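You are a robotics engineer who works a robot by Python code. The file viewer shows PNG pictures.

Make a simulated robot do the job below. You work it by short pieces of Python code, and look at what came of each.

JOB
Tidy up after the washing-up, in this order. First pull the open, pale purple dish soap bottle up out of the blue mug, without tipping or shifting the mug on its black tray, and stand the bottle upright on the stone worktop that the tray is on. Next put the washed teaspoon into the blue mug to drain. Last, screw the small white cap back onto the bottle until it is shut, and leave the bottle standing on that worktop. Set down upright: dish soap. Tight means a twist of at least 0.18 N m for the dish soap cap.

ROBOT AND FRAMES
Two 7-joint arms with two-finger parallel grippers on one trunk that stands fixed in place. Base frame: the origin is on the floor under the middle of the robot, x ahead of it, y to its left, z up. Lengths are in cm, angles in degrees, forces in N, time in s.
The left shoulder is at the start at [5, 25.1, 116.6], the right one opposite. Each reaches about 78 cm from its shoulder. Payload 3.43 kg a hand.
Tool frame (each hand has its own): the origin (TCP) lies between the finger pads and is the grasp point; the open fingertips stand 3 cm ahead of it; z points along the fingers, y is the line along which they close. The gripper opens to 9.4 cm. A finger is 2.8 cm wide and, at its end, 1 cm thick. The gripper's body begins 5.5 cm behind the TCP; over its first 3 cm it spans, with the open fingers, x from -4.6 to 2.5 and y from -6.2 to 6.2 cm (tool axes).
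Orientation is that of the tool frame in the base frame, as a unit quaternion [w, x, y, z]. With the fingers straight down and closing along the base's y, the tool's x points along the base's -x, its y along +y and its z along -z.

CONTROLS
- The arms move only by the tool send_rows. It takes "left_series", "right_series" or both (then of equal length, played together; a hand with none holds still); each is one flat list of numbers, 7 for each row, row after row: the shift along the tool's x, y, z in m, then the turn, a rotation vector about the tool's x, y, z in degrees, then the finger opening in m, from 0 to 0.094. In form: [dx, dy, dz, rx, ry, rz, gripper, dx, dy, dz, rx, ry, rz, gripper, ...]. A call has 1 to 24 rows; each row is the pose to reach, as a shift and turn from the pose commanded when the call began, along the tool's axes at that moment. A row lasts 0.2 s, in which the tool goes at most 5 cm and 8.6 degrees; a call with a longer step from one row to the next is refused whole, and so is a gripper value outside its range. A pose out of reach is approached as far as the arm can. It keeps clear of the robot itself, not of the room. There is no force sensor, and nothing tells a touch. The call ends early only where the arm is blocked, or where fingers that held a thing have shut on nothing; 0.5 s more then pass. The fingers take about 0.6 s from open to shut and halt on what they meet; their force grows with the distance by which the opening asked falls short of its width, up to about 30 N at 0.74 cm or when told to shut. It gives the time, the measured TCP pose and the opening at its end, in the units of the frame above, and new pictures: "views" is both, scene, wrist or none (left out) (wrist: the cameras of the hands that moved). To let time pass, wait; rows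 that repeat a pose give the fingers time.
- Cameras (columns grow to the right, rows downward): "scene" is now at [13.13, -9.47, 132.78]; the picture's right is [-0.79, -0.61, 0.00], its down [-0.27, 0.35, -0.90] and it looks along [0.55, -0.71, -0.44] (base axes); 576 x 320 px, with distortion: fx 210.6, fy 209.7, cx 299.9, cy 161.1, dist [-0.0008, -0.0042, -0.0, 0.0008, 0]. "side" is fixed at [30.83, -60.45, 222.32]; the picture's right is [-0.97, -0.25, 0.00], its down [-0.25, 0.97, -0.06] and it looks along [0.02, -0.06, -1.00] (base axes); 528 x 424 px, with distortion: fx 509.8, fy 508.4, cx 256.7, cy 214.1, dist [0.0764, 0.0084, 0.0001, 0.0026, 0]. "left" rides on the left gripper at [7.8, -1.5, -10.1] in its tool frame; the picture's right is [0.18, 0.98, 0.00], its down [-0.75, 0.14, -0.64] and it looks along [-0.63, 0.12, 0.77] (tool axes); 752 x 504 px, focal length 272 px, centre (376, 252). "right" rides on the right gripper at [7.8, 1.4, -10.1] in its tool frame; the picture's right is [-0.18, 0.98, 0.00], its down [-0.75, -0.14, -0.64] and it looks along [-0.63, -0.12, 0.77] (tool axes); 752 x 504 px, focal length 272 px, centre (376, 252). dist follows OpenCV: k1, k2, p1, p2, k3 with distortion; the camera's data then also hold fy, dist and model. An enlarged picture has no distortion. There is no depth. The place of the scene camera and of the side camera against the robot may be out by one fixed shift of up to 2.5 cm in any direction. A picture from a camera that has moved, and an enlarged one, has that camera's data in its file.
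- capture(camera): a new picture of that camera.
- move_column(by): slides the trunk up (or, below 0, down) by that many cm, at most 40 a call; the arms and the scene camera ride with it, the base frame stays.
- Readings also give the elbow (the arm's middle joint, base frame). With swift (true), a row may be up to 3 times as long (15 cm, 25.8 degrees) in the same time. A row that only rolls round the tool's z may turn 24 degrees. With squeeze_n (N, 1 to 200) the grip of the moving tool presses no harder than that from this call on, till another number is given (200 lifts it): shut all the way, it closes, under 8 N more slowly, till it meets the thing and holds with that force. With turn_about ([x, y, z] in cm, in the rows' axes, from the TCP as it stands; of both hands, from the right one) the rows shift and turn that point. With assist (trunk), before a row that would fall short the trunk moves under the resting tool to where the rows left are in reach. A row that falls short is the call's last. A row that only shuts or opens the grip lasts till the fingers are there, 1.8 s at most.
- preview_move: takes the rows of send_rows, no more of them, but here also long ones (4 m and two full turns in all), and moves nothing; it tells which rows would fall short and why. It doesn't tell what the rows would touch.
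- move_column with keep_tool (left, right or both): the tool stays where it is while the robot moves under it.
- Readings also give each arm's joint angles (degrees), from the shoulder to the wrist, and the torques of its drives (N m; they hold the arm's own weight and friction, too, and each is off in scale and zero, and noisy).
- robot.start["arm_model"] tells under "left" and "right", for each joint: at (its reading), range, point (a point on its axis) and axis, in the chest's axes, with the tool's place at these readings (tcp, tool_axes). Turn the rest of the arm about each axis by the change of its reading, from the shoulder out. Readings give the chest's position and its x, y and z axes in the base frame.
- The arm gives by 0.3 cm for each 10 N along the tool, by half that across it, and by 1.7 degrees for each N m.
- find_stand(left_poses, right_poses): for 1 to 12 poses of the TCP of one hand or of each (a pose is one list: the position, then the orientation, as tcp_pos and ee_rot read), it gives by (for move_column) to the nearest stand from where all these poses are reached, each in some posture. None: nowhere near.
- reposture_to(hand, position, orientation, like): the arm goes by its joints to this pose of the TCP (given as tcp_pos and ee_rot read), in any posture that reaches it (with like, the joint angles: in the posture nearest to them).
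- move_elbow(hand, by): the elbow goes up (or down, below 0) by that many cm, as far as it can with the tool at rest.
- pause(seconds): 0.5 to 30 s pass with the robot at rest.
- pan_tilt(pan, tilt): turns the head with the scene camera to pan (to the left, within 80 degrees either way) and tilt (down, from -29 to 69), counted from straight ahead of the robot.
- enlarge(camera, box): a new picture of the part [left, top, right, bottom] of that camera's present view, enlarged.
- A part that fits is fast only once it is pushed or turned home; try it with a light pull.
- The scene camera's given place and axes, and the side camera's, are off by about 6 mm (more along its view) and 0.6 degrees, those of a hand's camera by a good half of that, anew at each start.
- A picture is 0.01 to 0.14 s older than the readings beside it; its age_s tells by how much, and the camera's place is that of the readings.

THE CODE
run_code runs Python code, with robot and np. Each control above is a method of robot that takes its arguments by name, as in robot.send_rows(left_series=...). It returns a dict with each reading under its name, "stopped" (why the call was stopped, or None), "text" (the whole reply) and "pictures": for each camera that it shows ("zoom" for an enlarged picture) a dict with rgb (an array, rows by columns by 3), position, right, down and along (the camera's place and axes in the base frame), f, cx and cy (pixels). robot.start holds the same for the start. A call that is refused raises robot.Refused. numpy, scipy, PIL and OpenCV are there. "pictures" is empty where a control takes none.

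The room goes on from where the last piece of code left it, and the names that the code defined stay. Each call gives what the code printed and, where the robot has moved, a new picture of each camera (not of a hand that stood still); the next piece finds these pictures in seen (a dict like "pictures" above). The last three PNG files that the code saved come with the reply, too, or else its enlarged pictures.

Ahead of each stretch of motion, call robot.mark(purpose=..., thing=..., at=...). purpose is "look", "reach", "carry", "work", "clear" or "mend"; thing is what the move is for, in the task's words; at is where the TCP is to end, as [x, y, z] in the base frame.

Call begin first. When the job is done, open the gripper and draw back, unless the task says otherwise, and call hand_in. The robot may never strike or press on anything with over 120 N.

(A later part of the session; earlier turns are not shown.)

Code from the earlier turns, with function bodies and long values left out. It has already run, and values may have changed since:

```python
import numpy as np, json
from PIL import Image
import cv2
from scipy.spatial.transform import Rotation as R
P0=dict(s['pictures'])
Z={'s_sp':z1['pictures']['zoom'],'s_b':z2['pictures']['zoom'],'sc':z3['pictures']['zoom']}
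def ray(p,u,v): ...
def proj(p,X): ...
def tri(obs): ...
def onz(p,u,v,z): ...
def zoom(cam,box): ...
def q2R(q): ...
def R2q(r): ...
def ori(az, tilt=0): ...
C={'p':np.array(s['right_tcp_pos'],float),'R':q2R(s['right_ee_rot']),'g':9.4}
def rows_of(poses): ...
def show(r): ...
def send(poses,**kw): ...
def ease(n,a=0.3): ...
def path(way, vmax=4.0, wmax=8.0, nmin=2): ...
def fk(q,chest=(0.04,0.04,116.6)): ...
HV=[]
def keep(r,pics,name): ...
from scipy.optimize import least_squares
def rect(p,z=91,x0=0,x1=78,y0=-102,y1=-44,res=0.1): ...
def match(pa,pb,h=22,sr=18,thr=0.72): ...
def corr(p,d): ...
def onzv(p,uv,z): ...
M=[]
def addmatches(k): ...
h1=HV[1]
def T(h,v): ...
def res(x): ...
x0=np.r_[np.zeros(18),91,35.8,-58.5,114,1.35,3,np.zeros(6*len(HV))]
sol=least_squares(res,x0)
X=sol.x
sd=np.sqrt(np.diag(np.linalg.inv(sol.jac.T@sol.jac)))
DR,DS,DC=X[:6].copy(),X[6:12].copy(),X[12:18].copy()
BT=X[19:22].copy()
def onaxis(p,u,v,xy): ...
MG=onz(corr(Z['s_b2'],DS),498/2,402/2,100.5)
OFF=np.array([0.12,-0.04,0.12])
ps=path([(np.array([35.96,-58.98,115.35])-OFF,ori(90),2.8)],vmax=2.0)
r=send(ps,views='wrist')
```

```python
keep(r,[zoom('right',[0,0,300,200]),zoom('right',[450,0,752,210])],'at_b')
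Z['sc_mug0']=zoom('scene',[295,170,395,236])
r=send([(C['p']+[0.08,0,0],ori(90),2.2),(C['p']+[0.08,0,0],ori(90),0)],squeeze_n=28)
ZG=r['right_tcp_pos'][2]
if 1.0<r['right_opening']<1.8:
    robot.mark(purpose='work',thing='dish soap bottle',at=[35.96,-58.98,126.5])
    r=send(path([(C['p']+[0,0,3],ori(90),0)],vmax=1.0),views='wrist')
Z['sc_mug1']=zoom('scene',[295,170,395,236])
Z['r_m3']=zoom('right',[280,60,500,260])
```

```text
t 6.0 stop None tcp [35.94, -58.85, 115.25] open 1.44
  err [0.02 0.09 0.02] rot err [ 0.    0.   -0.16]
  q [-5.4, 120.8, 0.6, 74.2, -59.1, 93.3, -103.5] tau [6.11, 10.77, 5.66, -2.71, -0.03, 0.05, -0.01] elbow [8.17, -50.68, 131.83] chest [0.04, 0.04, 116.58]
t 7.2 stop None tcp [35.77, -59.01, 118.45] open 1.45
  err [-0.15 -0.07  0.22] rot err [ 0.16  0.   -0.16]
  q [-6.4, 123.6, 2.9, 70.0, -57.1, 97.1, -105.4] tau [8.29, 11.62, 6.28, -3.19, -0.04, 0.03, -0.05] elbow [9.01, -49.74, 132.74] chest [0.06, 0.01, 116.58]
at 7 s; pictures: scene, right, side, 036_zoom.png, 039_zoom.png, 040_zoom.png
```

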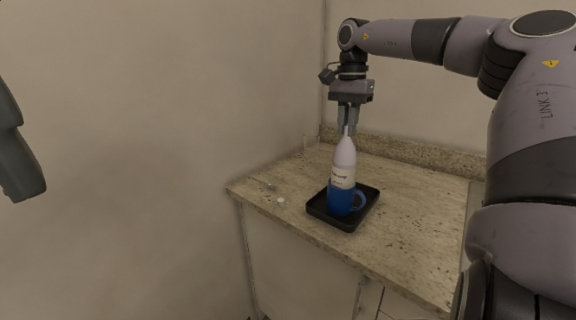

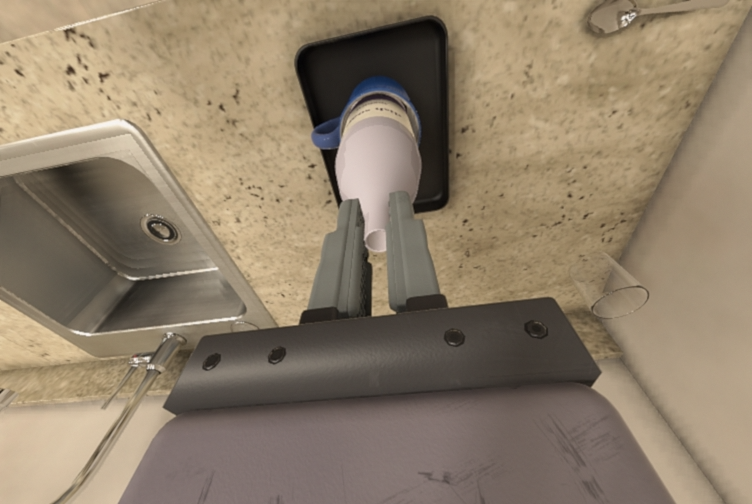

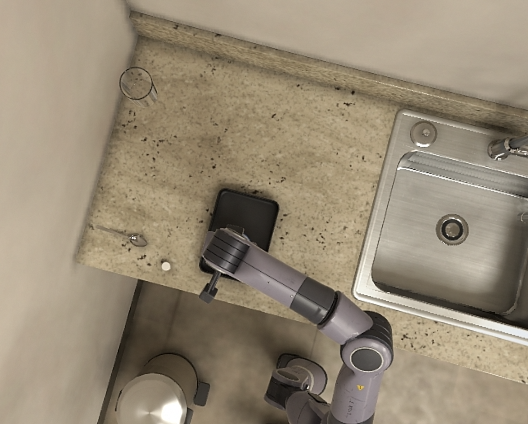

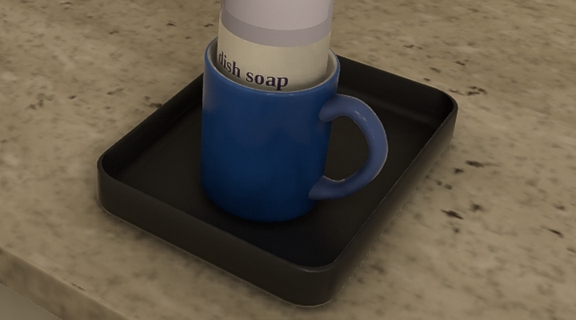

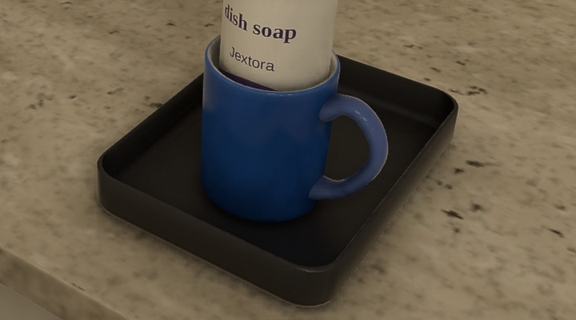

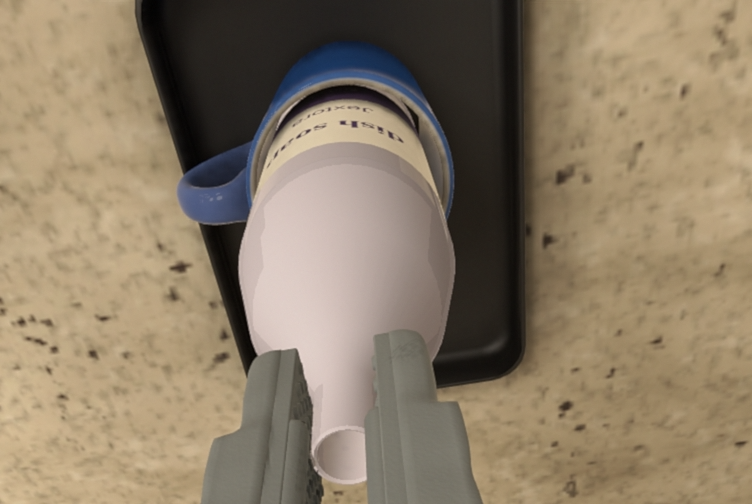

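```python
p0=C['p'].copy()
ps1=path([([p0[0]+0.05,p0[1],125.0],ori(90),0),([p0[0]-1.0,p0[1]-0.2,127.0],ori(90),0),([28,-60.7,127.4],ori(90),0),([20,-62.4,125.5],ori(90),0),([17,-63,120],ori(90),0),([17,-63,115.6],ori(90),0)],vmax=2.3)
print(len(ps1)); print(robot.preview_move(right_series=rows_of(ps1))['text'])
assert len(ps1)<=24
robot.mark(purpose='carry',thing='dish soap bottle',at=[17,-63,114.3])
r=send(ps1,views='wrist')
print(proj(P0['scene'],[17,-63,91]),proj(P0['scene'],[17,-63,116]))
Z['sc_b4']=zoom('scene',[350,140,480,270])
```

```text
24
every row is in reach
t 12.5 stop None tcp [17.01, -63.03, 115.45] open 1.45
  err [ 0.01 -0.03 -0.15] rot err [ 0.16  0.   -0.16]
  q [45.5, 132.1, -46.3, 91.8, -61.7, 95.9, -117.9] tau [-0.3, 8.52, 7.39, -2.74, -0.03, 0.08, -0.06] elbow [-7.18, -48.12, 131.04] chest [0.05, 0.01, 116.59]
[406.29764442 224.79593439] [430.90182507 140.61242985]
at 12 s; pictures: scene, right, side, 044_zoom.png
```

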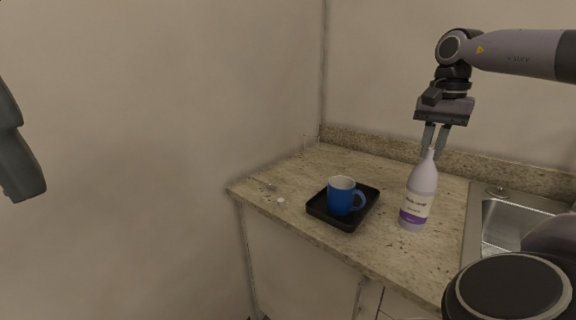

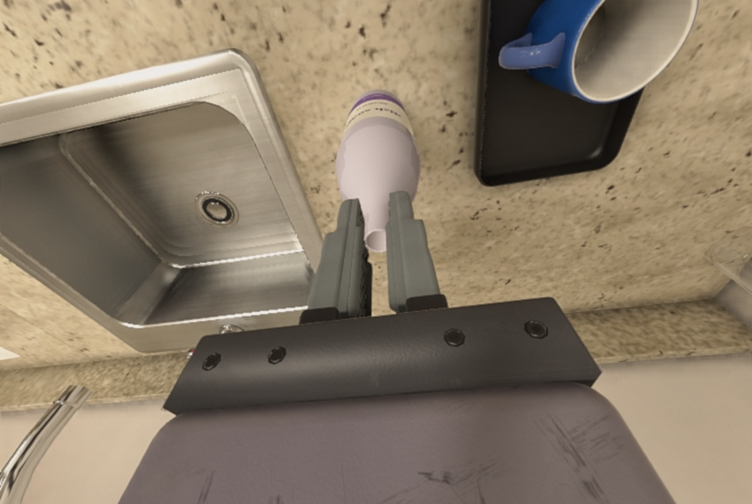

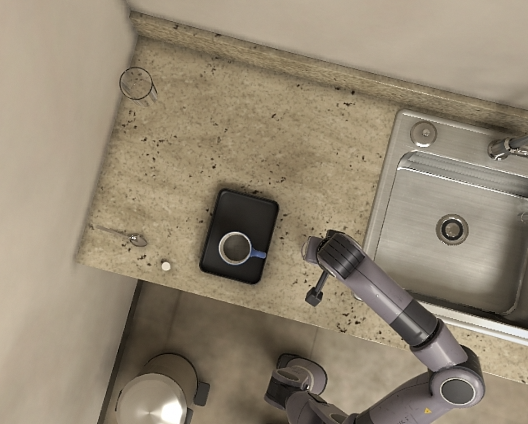

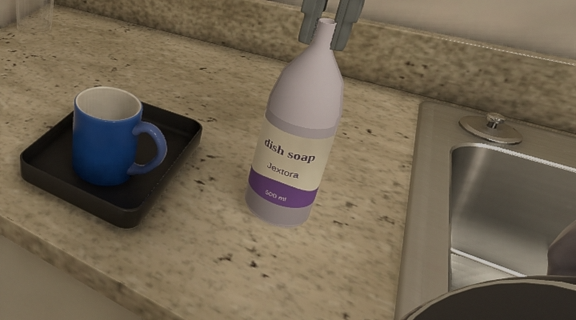

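```python
keep(r,[zoom('right',[220,0,500,190]),zoom('right',[440,150,720,335]),zoom('right',[0,0,260,120])],'carry_b')
Z['sc_b5']=zoom('scene',[380,135,460,245])
Z['sc_b6']=zoom('scene',[385,195,445,240])
Z['r_b5']=zoom('right',[310,75,450,168])
def circ(c,rad,n=90):
    a=np.linspace(0,2*np.pi,n); return np.array(c)+rad*np.stack([np.cos(a),np.sin(a),0*a],1)
def overlay(p,curves,name,sc=2):
    im=cv2.resize(np.ascontiguousarray(p['rgb']),None,fx=sc,fy=sc,interpolation=cv2.INTER_CUBIC)
    cols=[(255,0,0),(0,255,0),(0,128,255),(255,255,0),(255,0,255),(0,255,255)]
    for i,c in enumerate(curves):
        for u,v in proj(p,c): cv2.circle(im,(int(round((u+.5)*sc-.5)),int(round((v+.5)*sc-.5))),1,cols[i%6],-1)
    Image.fromarray(im).save(name)
cs=[circ([17,-63.03,114.5],0.76,30),circ([17,-63.03,92.2],3.0),circ([17,-63.03,91],3.0),circ([17,-63.03,104.2],3.2)]
overlay(corr(Z['sc_b5'],DC),cs,'o1.png');overlay(corr(Z['sc_b6'],DC),cs,'o2.png');overlay(corr(Z['r_b5'],DR),cs,'o3.png',1)
```

```text
at 12 s; pictures: o1.png, o2.png, o3.png
```

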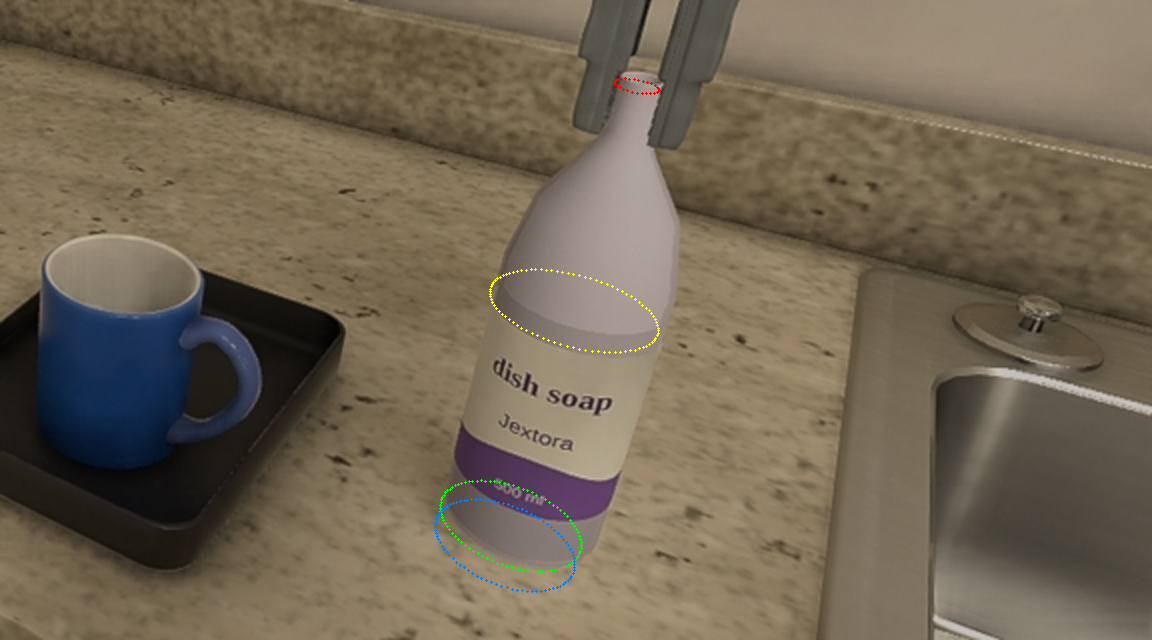

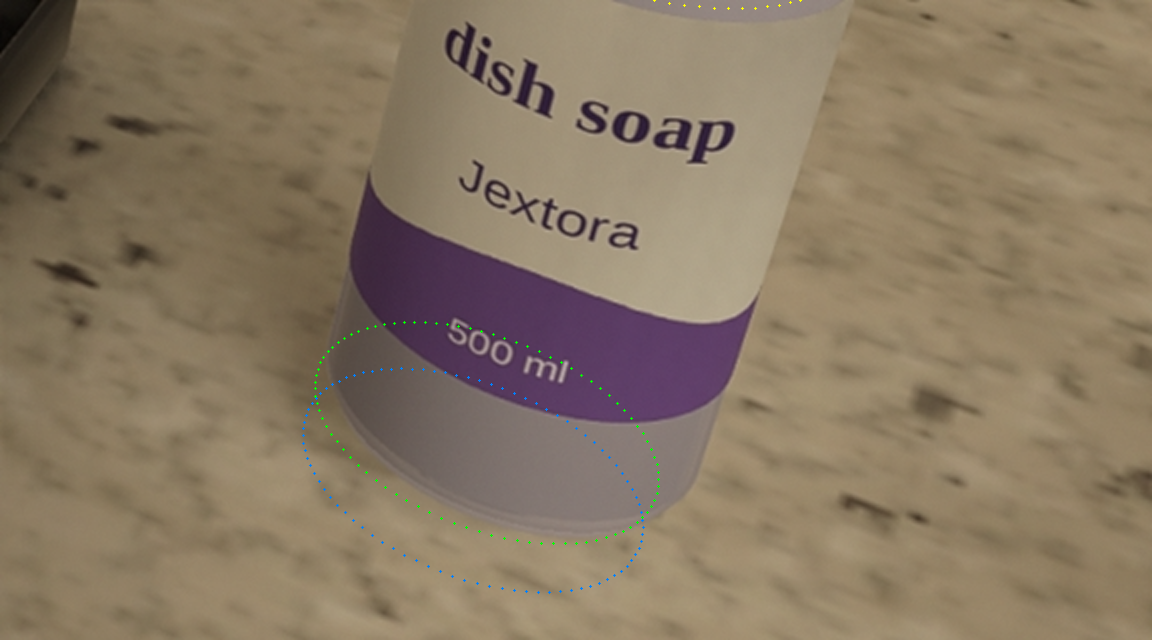

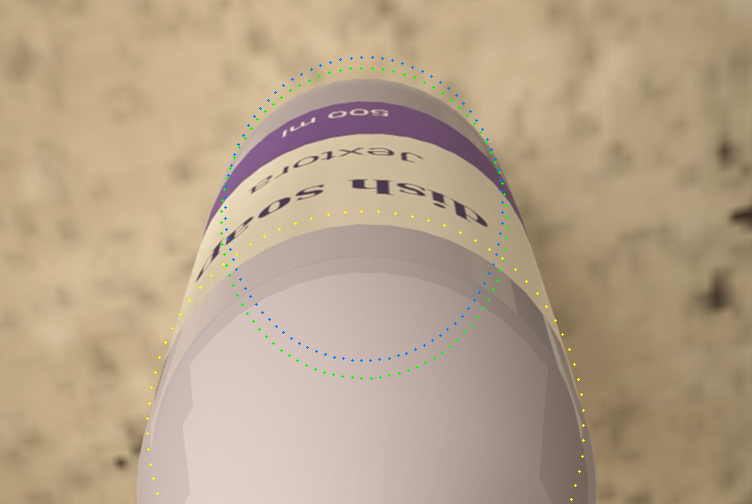

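```python
addmatches(2);addmatches(3)
MS=[]
for p in (Z['sc'],Z['sc_b5'],zoom('scene',[350,210,470,290]),zoom('scene',[340,150,430,200])):
    m=match(Z['side_wt'],p,thr=0.68); print(len(m))
    if len(m)>2: MS.append((p,np.array([a for a,b in m]),np.array([b for a,b in m])))
def res2(x):
    out=[res(x)]; sd=corr(Z['side_wt'],x[6:12]); pe=x[24:].reshape(-1,6)
    for p,a,b in MS:
        e=(onzv(sd,a,x[18])-onzv(corr(p,x[12:18]),b,x[18]))[:,:2].ravel()/0.06
        out.append(np.sign(e)*np.sqrt(4*np.log1p(e*e/4)))
    out.append((proj(corr(Z['r_top2'],x[:6]+pe[2]),x[19:22])-[406,297])/2)
    return np.concatenate(out)
def calib():
    global X,DR,DS,DC,PE
    x0=np.r_[X[:24],np.zeros(6*len(HV))]
    sol=least_squares(res2,x0); X=sol.x; sd=np.sqrt(np.diag(np.linalg.inv(sol.jac.T@sol.jac)))
    DR,DS,DC=X[:6].copy(),X[6:12].copy(),X[12:18].copy(); PE=X[24:].reshape(-1,6)
    print(X[:24].round(2));print(sd[:24].round(2));print(PE.round(2),np.std(sol.fun))
calib()
cs=[circ([17,-63.03,114.5],0.76,30),circ([17,-63.03,92.2],2.8),circ([17,-63.03,92.6],3.2),circ([17,-63.03,104.2],3.2)]
overlay(corr(Z['sc_b5'],DC),cs,'o1.png');overlay(corr(Z['sc_b6'],DC),cs,'o2.png');overlay(corr(Z['r_b5'],DR+PE[3]),cs,'o3.png',1)
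```

```text
at_b 26
at_b 39
carry_b 10
carry_b 76
carry_b 0
97
69
28
29
[ -0.07  -0.29  -0.23   0.     0.09  -0.16  -0.08  -0.88   0.08  -0.13  -0.05  -0.17   0.73  -0.32   0.77   0.56  -0.61   0.01  91.01  36.03 -59.01 114.36
   1.29   3.  ]
[0.03 0.05 0.07 0.06 0.09 0.1  0.16 0.21 0.21 0.09 0.07 0.11 0.1  0.06 0.09 0.02 0.1  0.05 0.1  0.03 0.06 0.08 0.04 0.06]
[[-0.03  0.03  0.   -0.02  0.05  0.01]
 [ 0.01 -0.01  0.02 -0.04 -0.06 -0.04]
 [ 0.01  0.02 -0.03  0.02  0.04 -0.03]
 [-0.    0.01 -0.06 -0.01 -0.03  0.03]] 0.3736778668196719
at 12 s; pictures: o1.png, o2.png, o3.png
```

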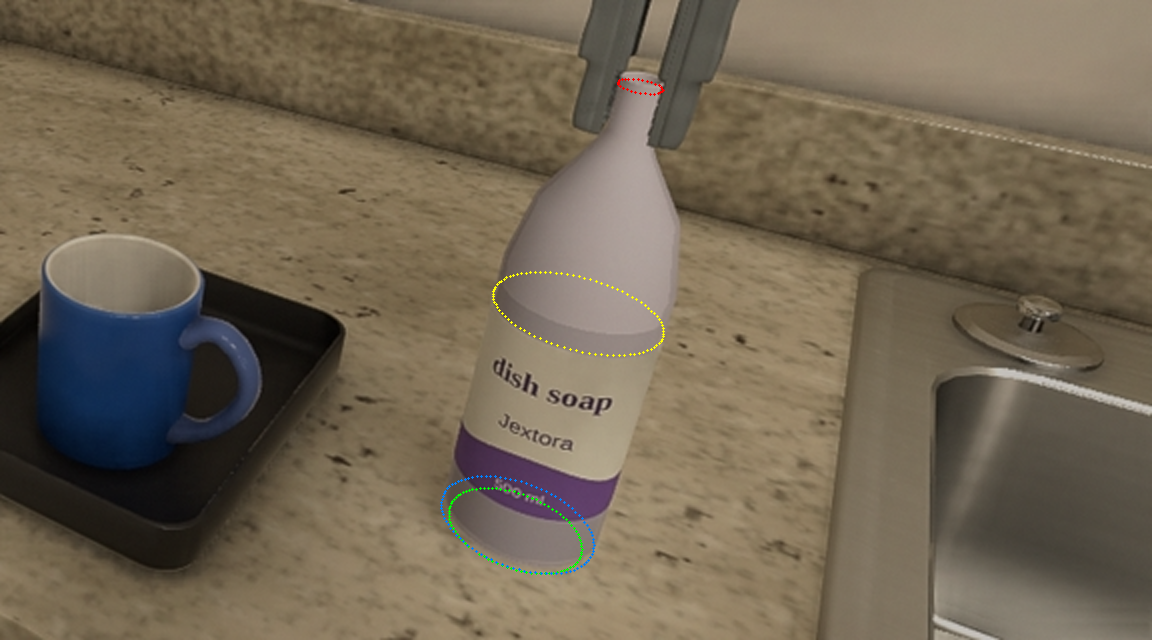

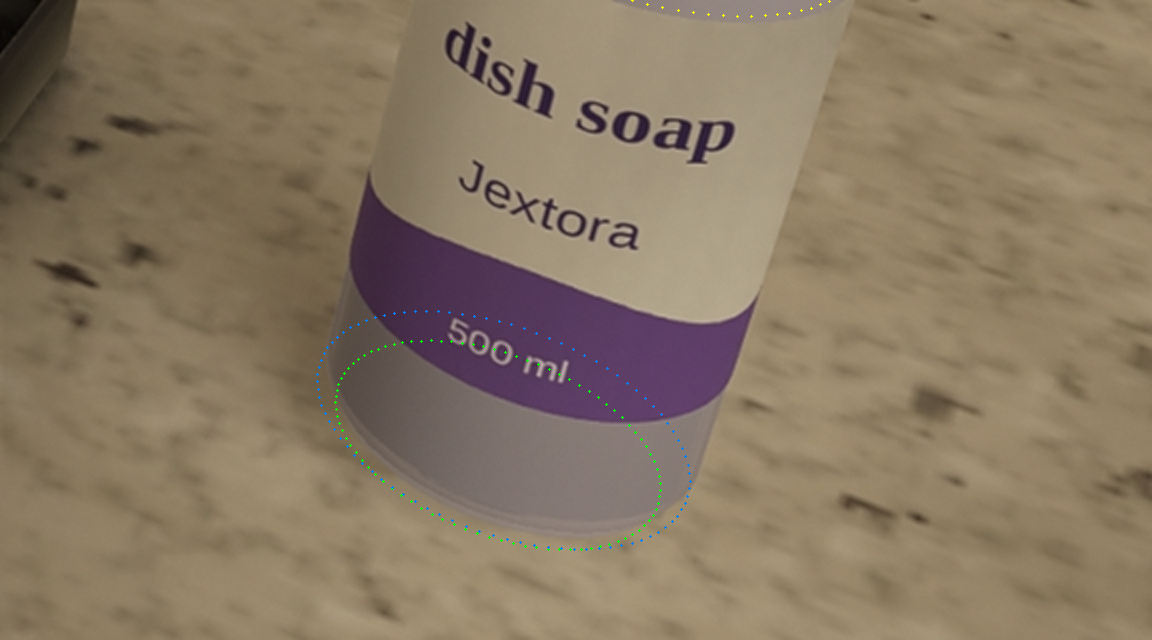

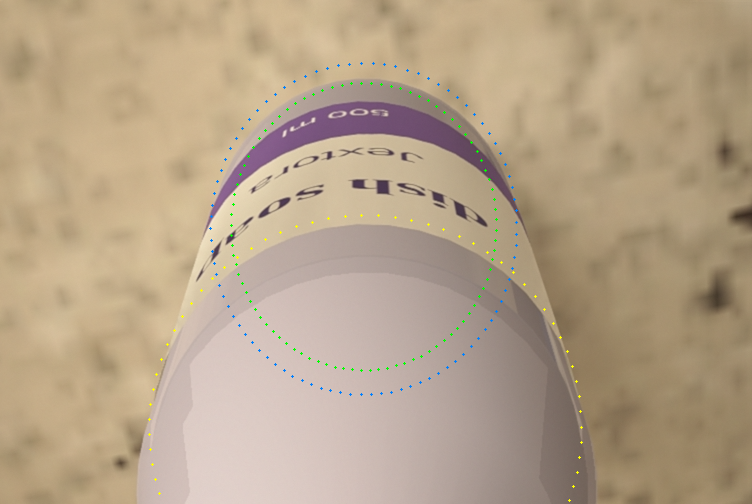

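```python
def jac(q):
    pts,ax,tcp,ta=fk(q); return np.concatenate([np.cross(ax,(tcp-pts)/100),ax],1)
rprev=r
r=send(path([(C['p']+[0,0,-1.3],ori(90),0)],vmax=0.45),views='wrist')
print(jac(r['right_joint angles'])[:,2].round(2), np.array(r['right_joint torques'])-rprev['right_joint torques'])
Z['sc_b7']=zoom('scene',[385,195,445,240])
Z['r_top3']=zoom('right',[300,180,450,280])
```

```text
t 13.6 stop None tcp [17.02, -63.24, 114.27] open 1.45
  err [ 0.02 -0.24 -0.03] rot err [ 0.16  0.   -0.32]
  q [46.5, 131.7, -48.5, 93.1, -62.5, 94.1, -117.6] tau [0.48, 8.65, 7.03, -2.53, -0.01, -0.01, -0.03] elbow [-7.51, -48.24, 130.24] chest [0.06, 0.0, 116.59]
[ 0.12  0.26  0.27 -0.13 -0.    0.    0.  ] [ 0.78  0.13 -0.36  0.21  0.02 -0.09  0.03]
at 14 s; pictures: scene, right, side, 055_zoom.png, 056_zoom.png
```

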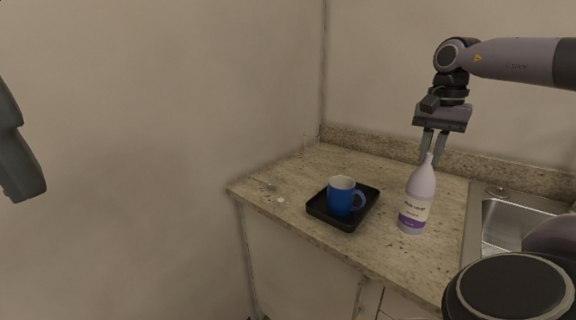

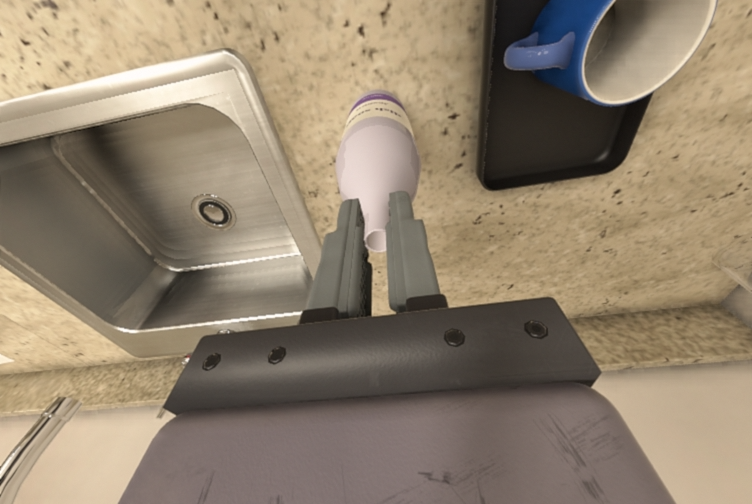

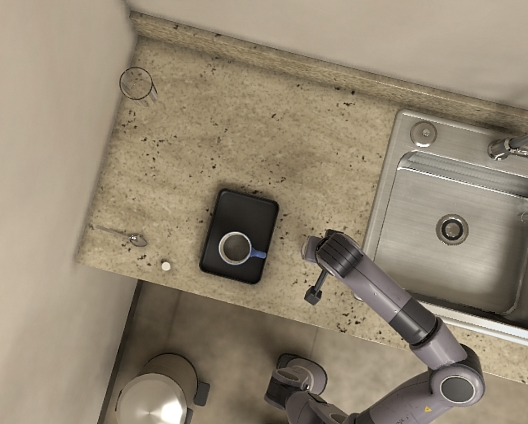

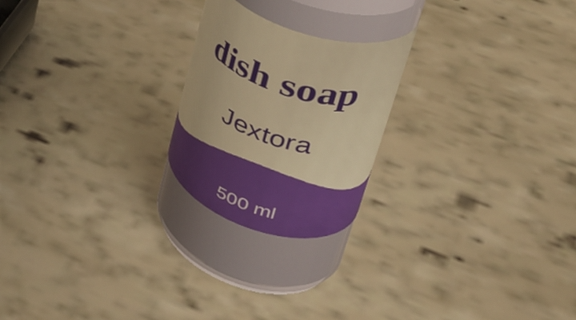

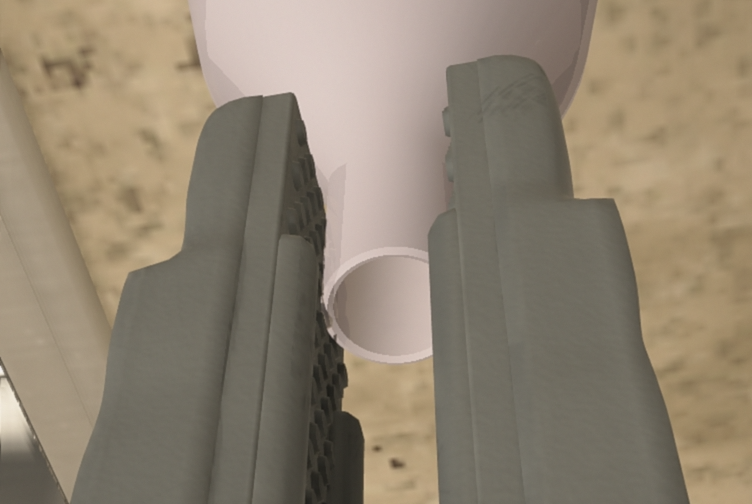

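```python
print(robot.capture(camera='right').keys())
Z['s_sp2']=zoom('side',[82,205,162,270])
Z['sc_sp2']=zoom('scene',[248,174,298,210])
Z['l_sp2']=zoom('left',[75,195,165,260])
for k in ('s_sp2','sc_sp2','l_sp2'): overlay(Z[k],[],k+'.png',2)
```

```text
dict_keys(['stopped', 'text', 'taken', 'pictures'])
at 14 s; pictures: s_sp2.png, sc_sp2.png, l_sp2.png
```

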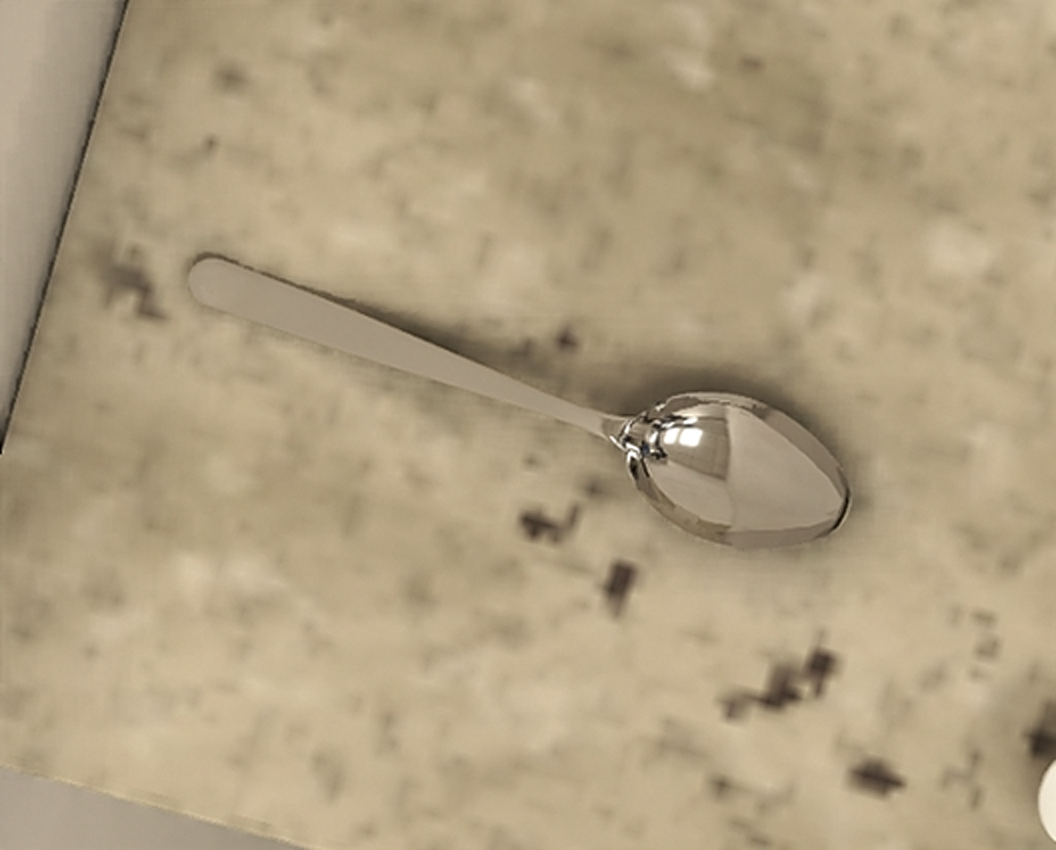

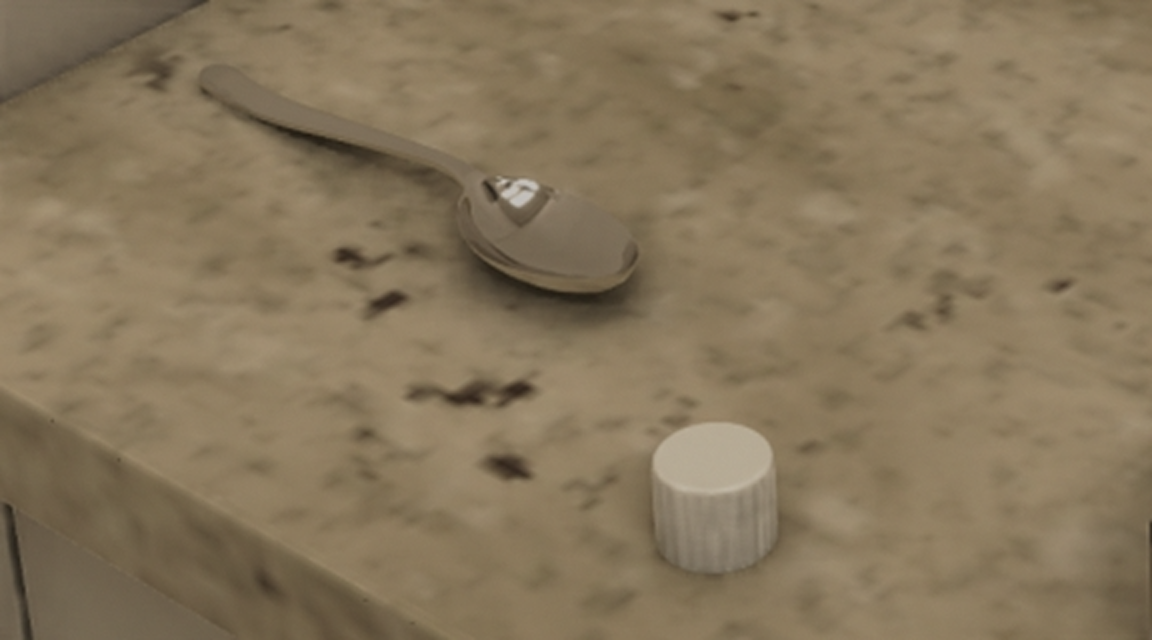

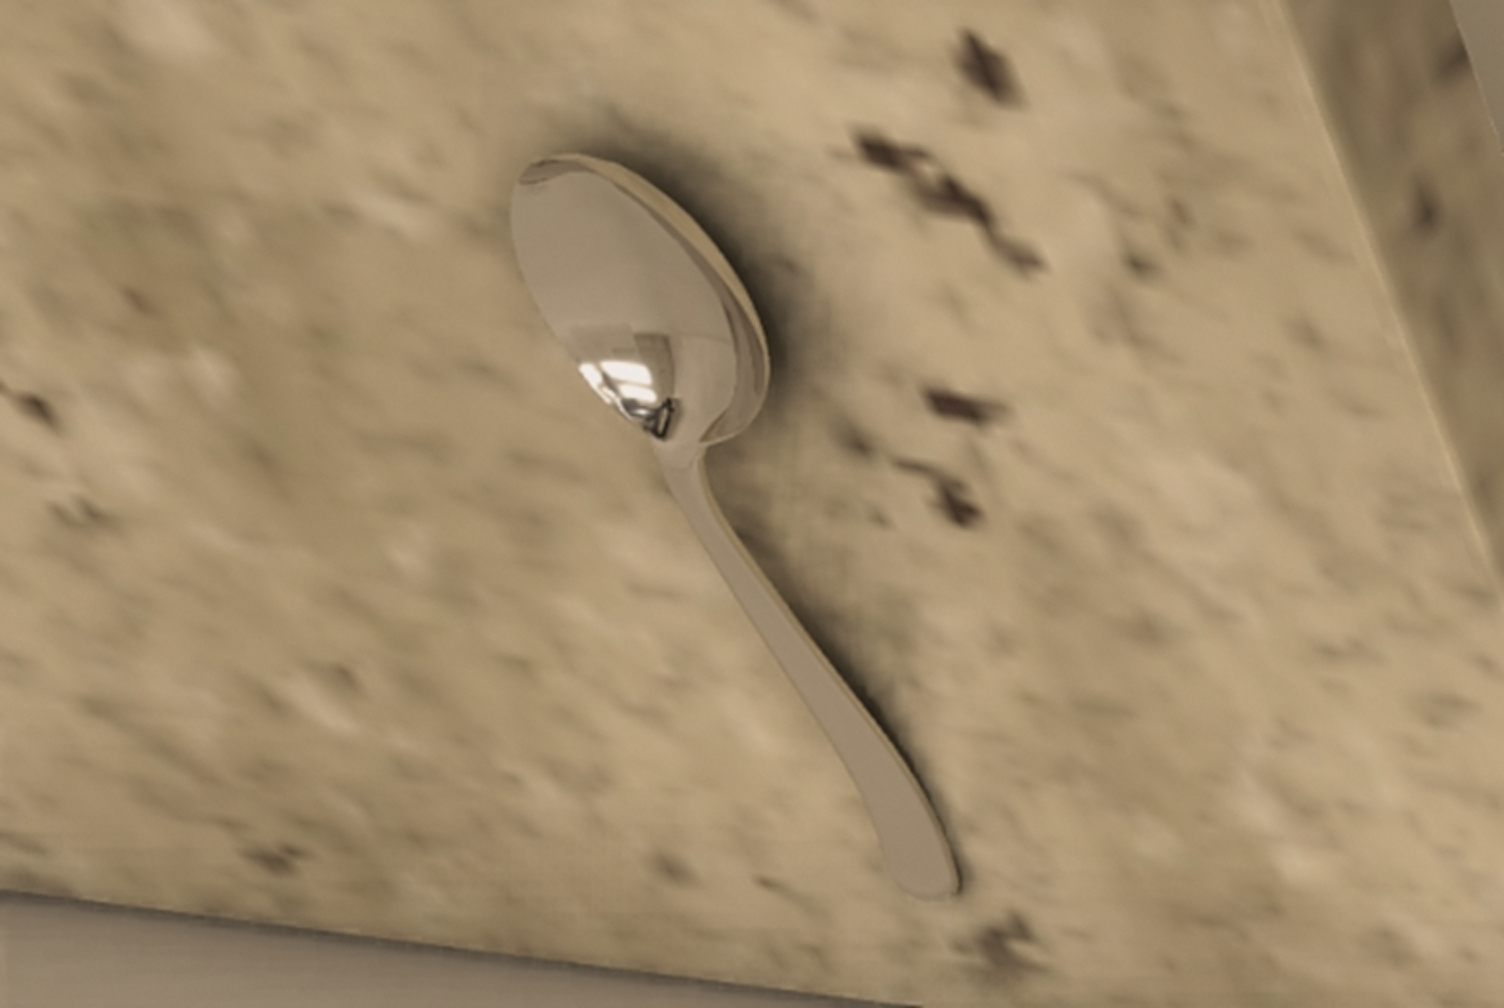

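```python
h=lambda u,v:((u+.5)/2-.5,(v+.5)/2-.5)
ps_,pc_=corr(Z['s_sp2'],DS),corr(Z['sc_sp2'],DC)
print('A',tri([(ps_,*h(877,778)),(pc_,*h(509,467))]),'B',tri([(ps_,*h(620,582)),(pc_,*h(387,302))]))
print('end',tri([(ps_,*h(188,275)),(pc_,*h(205,69))]))
print('tip',tri([(ps_,*h(849,510)),(pc_,*h(627,278))]))
cl=np.array([(205,69),(225,84),(270,108),(320,124),(370,139),(420,154),(455,168),(475,184)],float)
cl=np.stack([np.linspace(205,475,300),np.interp(np.linspace(205,475,300),cl[:,0],cl[:,1])],1)
for u in (230,300,360,420,480,540,590,620):
    v=275+(u-188)*(431-275)/(620-188)
    best=min((tri([(ps_,*h(u,v)),(pc_,*h(*c))]) for c in cl),key=lambda t:t[1][0]); print(u,best)
CAP=tri([(corr(Z['s_sp'],DS),388,320),(pc_,*h(713,457))]);print('cap',CAP); CAP=CAP[0]
for uv in ((652,465),(775,460),(655,540),(778,533)): print(onaxis(pc_,*h(*uv),CAP[:2]))
print('wall',onz(ps_,*h(65,230),91))
```

```text
A (array([ 56.49, -49.14,  91.04]), [0.01, 0.01]) B (array([ 62.41, -51.54,  91.02]), [0.01, 0.01])
end (array([ 72.21, -55.19,  91.24]), [0.01, 0.01])
tip (array([ 58.22, -54.12,  91.93]), [0.04, 0.04])
230 (array([ 71.36, -55.1 ,  91.17]), [0.0, 0.0])
300 (array([ 69.88, -54.97,  91.22]), [0.0, 0.0])
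360 (array([ 68.55, -54.88,  91.43]), [0.0, 0.0])
420 (array([ 67.23, -54.78,  91.68]), [0.0, 0.0])
480 (array([ 65.91, -54.69,  91.93]), [0.0, 0.0])
540 (array([ 64.6 , -54.59,  92.18]), [0.0, 0.0])
590 (array([ 63.52, -54.51,  92.31]), [0.0, 0.0])
620 (array([ 62.92, -54.46,  92.24]), [0.0, 0.0])
cap (array([ 51.97, -49.96,  92.8 ]), [0.01, 0.01])
(np.float64(92.73), np.float64(1.08))
(np.float64(92.65), np.float64(1.12))
(np.float64(91.08), np.float64(1.11))
(np.float64(91.04), np.float64(1.11))
wall [ 74.88 -55.4   91.  ]
at 14 s; pictures: none, as the robot has not moved
```

```python
Rs=ori(-4.4,35); Fs=np.array([65.45,-54.65,92.03]); Ps=Fs-Rs.apply([0,0,3]); print(Ps)
robot.mark(purpose='clear',thing='dish soap bottle',at=[17,-63.1,119])
p0=C['p']+[0,0,-0.08]
r=send([(p0,ori(90),0),(p0,ori(90),3.2)])
Z['r_top4']=zoom('right',[300,180,450,280]); r_rel=r
assert r['right_opening']>2.8
pre=Ps+[-1.0,0.08,3.0]
ps=path([(p0+[0.1,0,4.0],ori(90),3.2),([24,-61.8,119.5],ori(76,3),3.0),([42,-58,114],ori(35,18),2.8),([57,-54.9,103],ori(2,32),2.6),(pre,Rs,2.6)],vmax=4.6,wmax=8.4)
print(len(ps),robot.preview_move(right_series=rows_of(ps[:24]))['text'])
print(np.array([p for p,_,_ in ps[:8]]).round(1))
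assert len(ps)<=24 and 'every row is in reach' in robot.preview_move(right_series=rows_of(ps))['text']
robot.mark(purpose='reach',thing='teaspoon',at=[float(v) for v in Ps])
r=send(ps,views='wrist')
Z['r_sp3']=zoom('right',[260,90,520,300])
Z['sc_sp3']=zoom('scene',[240,160,305,210])
```

```text
[ 63.73434211 -54.51798732  94.48745613]
t 14.6 stop None tcp [17.03, -63.21, 114.23] open 3.16
  err [ 0.03 -0.21  0.01] rot err [ 0.   -0.16  0.  ]
  q [46.5, 131.7, -48.7, 93.2, -62.5, 93.9, -117.2] tau [-1.0, 7.38, 6.07, -2.39, -0.02, 0.08, -0.08] elbow [-7.51, -48.24, 130.24] chest [0.04, 0.05, 116.6]
19 every row is in reach
[[ 17.  -63.  115.1]
 [ 17.  -63.  116.6]
 [ 17.1 -63.  118.2]
 [ 19.1 -62.7 119. ]
 [ 23.6 -61.9 119.5]
 [ 27.2 -61.2 119.3]
 [ 30.7 -60.5 118.5]
 [ 34.  -59.7 117.4]]
t 18.8 stop None tcp [62.72, -54.35, 97.81] open 2.57
  err [-0.01  0.09  0.32] rot err [0.16 0.05 0.1 ]
  q [-66.6, 138.1, 17.0, 49.5, -20.8, 31.9, -22.7] tau [14.39, 3.23, 3.01, -3.97, 0.0, -0.56, -0.08] elbow [26.29, -44.47, 124.0] chest [-0.03, 0.01, 116.61]
at 19 s; pictures: scene, right, side, 063_zoom.png, 067_zoom.png, 068_zoom.png
```

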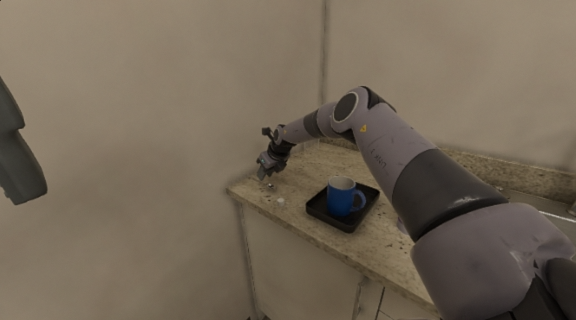

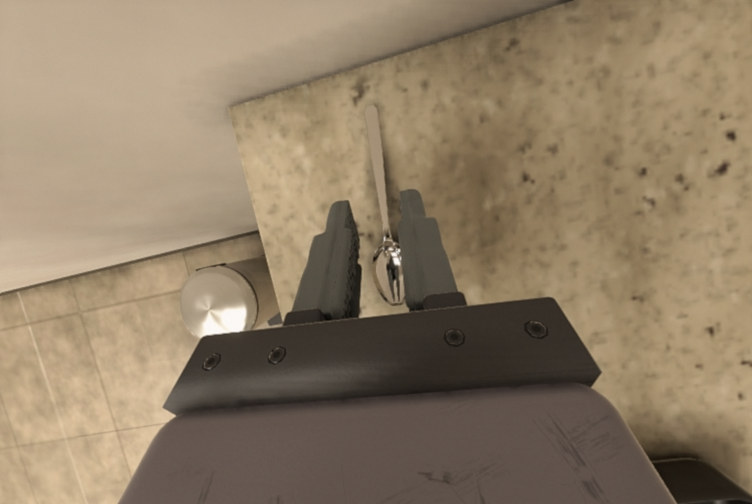

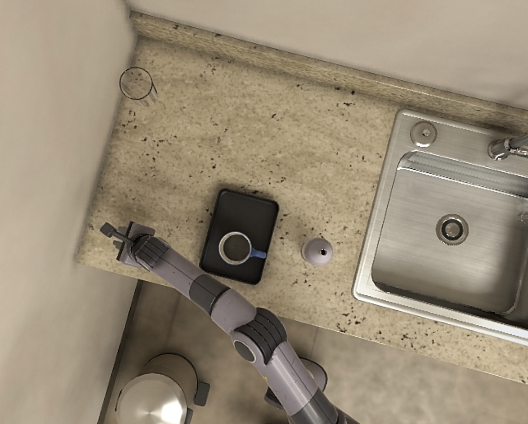

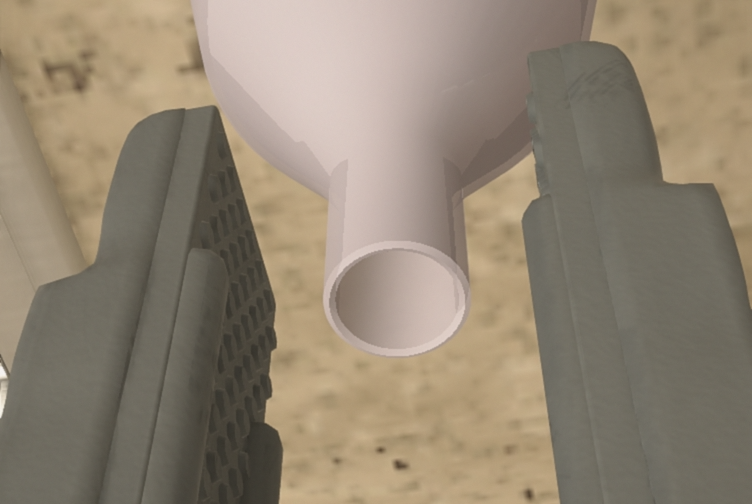

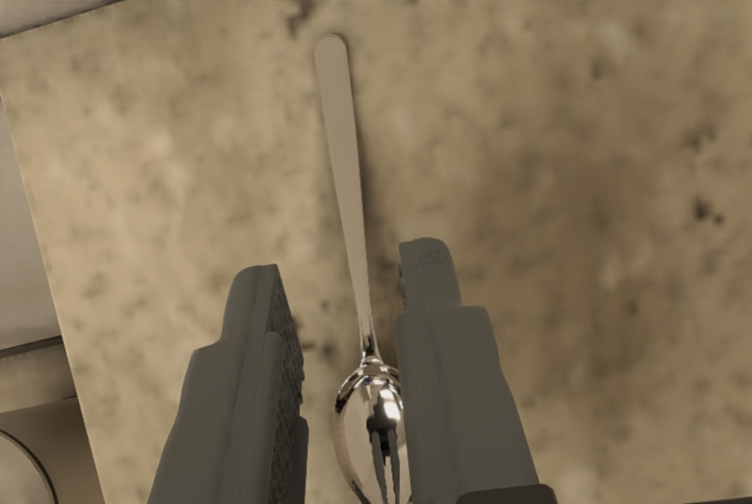

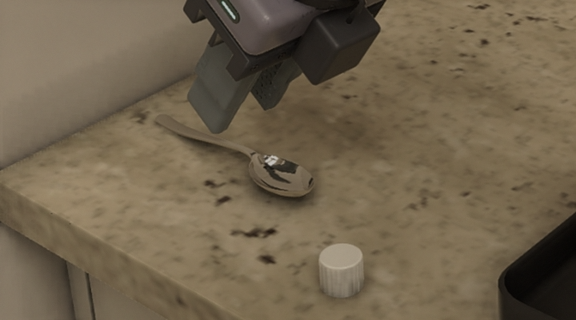

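```python
keep(r,[zoom('right',[430,40,752,290])],'spoon')
addmatches(4); calib()
SP=np.array([[72.21,-55.19,91.24],[71.36,-55.1,91.17],[69.88,-54.97,91.22],[68.55,-54.88,91.43],[67.23,-54.78,91.68],[65.91,-54.69,91.93],[64.6,-54.59,92.18],[63.52,-54.51,92.31],[62.92,-54.46,92.24],[58.22,-54.12,91.93]])
def fingers(r,g=None):
    g=g or r['right_opening']; Rm=q2R(r['right_ee_rot']); t=np.linspace(-1,1,15); o=[]
    for sg in (-1,1):
        o+= [[1.4*a,sg*g/2,3] for a in t]+[[1.4*b,sg*g/2,1.5+1.5*a] for a in t for b in (-1,1)]
    return np.array(r['right_tcp_pos'])+Rm.apply(o)
overlay(corr(Z['r_sp3'],DR),[SP,fingers(r)],'o1.png',2);overlay(corr(Z['sc_sp3'],DC),[SP,fingers(r)],'o2.png',2)
Z['s_bt']=zoom('side',[280,215,360,285]); overlay(corr(Z['s_bt'],DS),[circ([17,-63.2,113.3],0.76,30),circ([17,-63.2,103.5],3.2)],'o3.png',2)
```

```text
spoon 15
[ -0.1   -0.34  -0.19   0.01   0.1   -0.18  -0.11  -0.82   0.43  -0.14  -0.03  -0.18   0.76  -0.31   0.89   0.56  -0.61   0.    91.08  35.99 -58.96 114.35
   1.31   3.03]
[0.02 0.04 0.06 0.06 0.07 0.07 0.16 0.2  0.14 0.09 0.07 0.07 0.07 0.06 0.07 0.02 0.07 0.03 0.09 0.03 0.04 0.07 0.04 0.06]
[[-0.05  0.04  0.03 -0.03  0.04  0.03]
 [-0.01 -0.01  0.02 -0.05 -0.08 -0.03]
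 [-0.01  0.03 -0.05  0.01  0.03 -0.02]
 [ 0.01  0.   -0.08 -0.01 -0.03  0.05]
 [-0.02 -0.04  0.01  0.05 -0.03 -0.07]] 0.3772430117050103
at 19 s; pictures: o1.png, o2.png, o3.png
```

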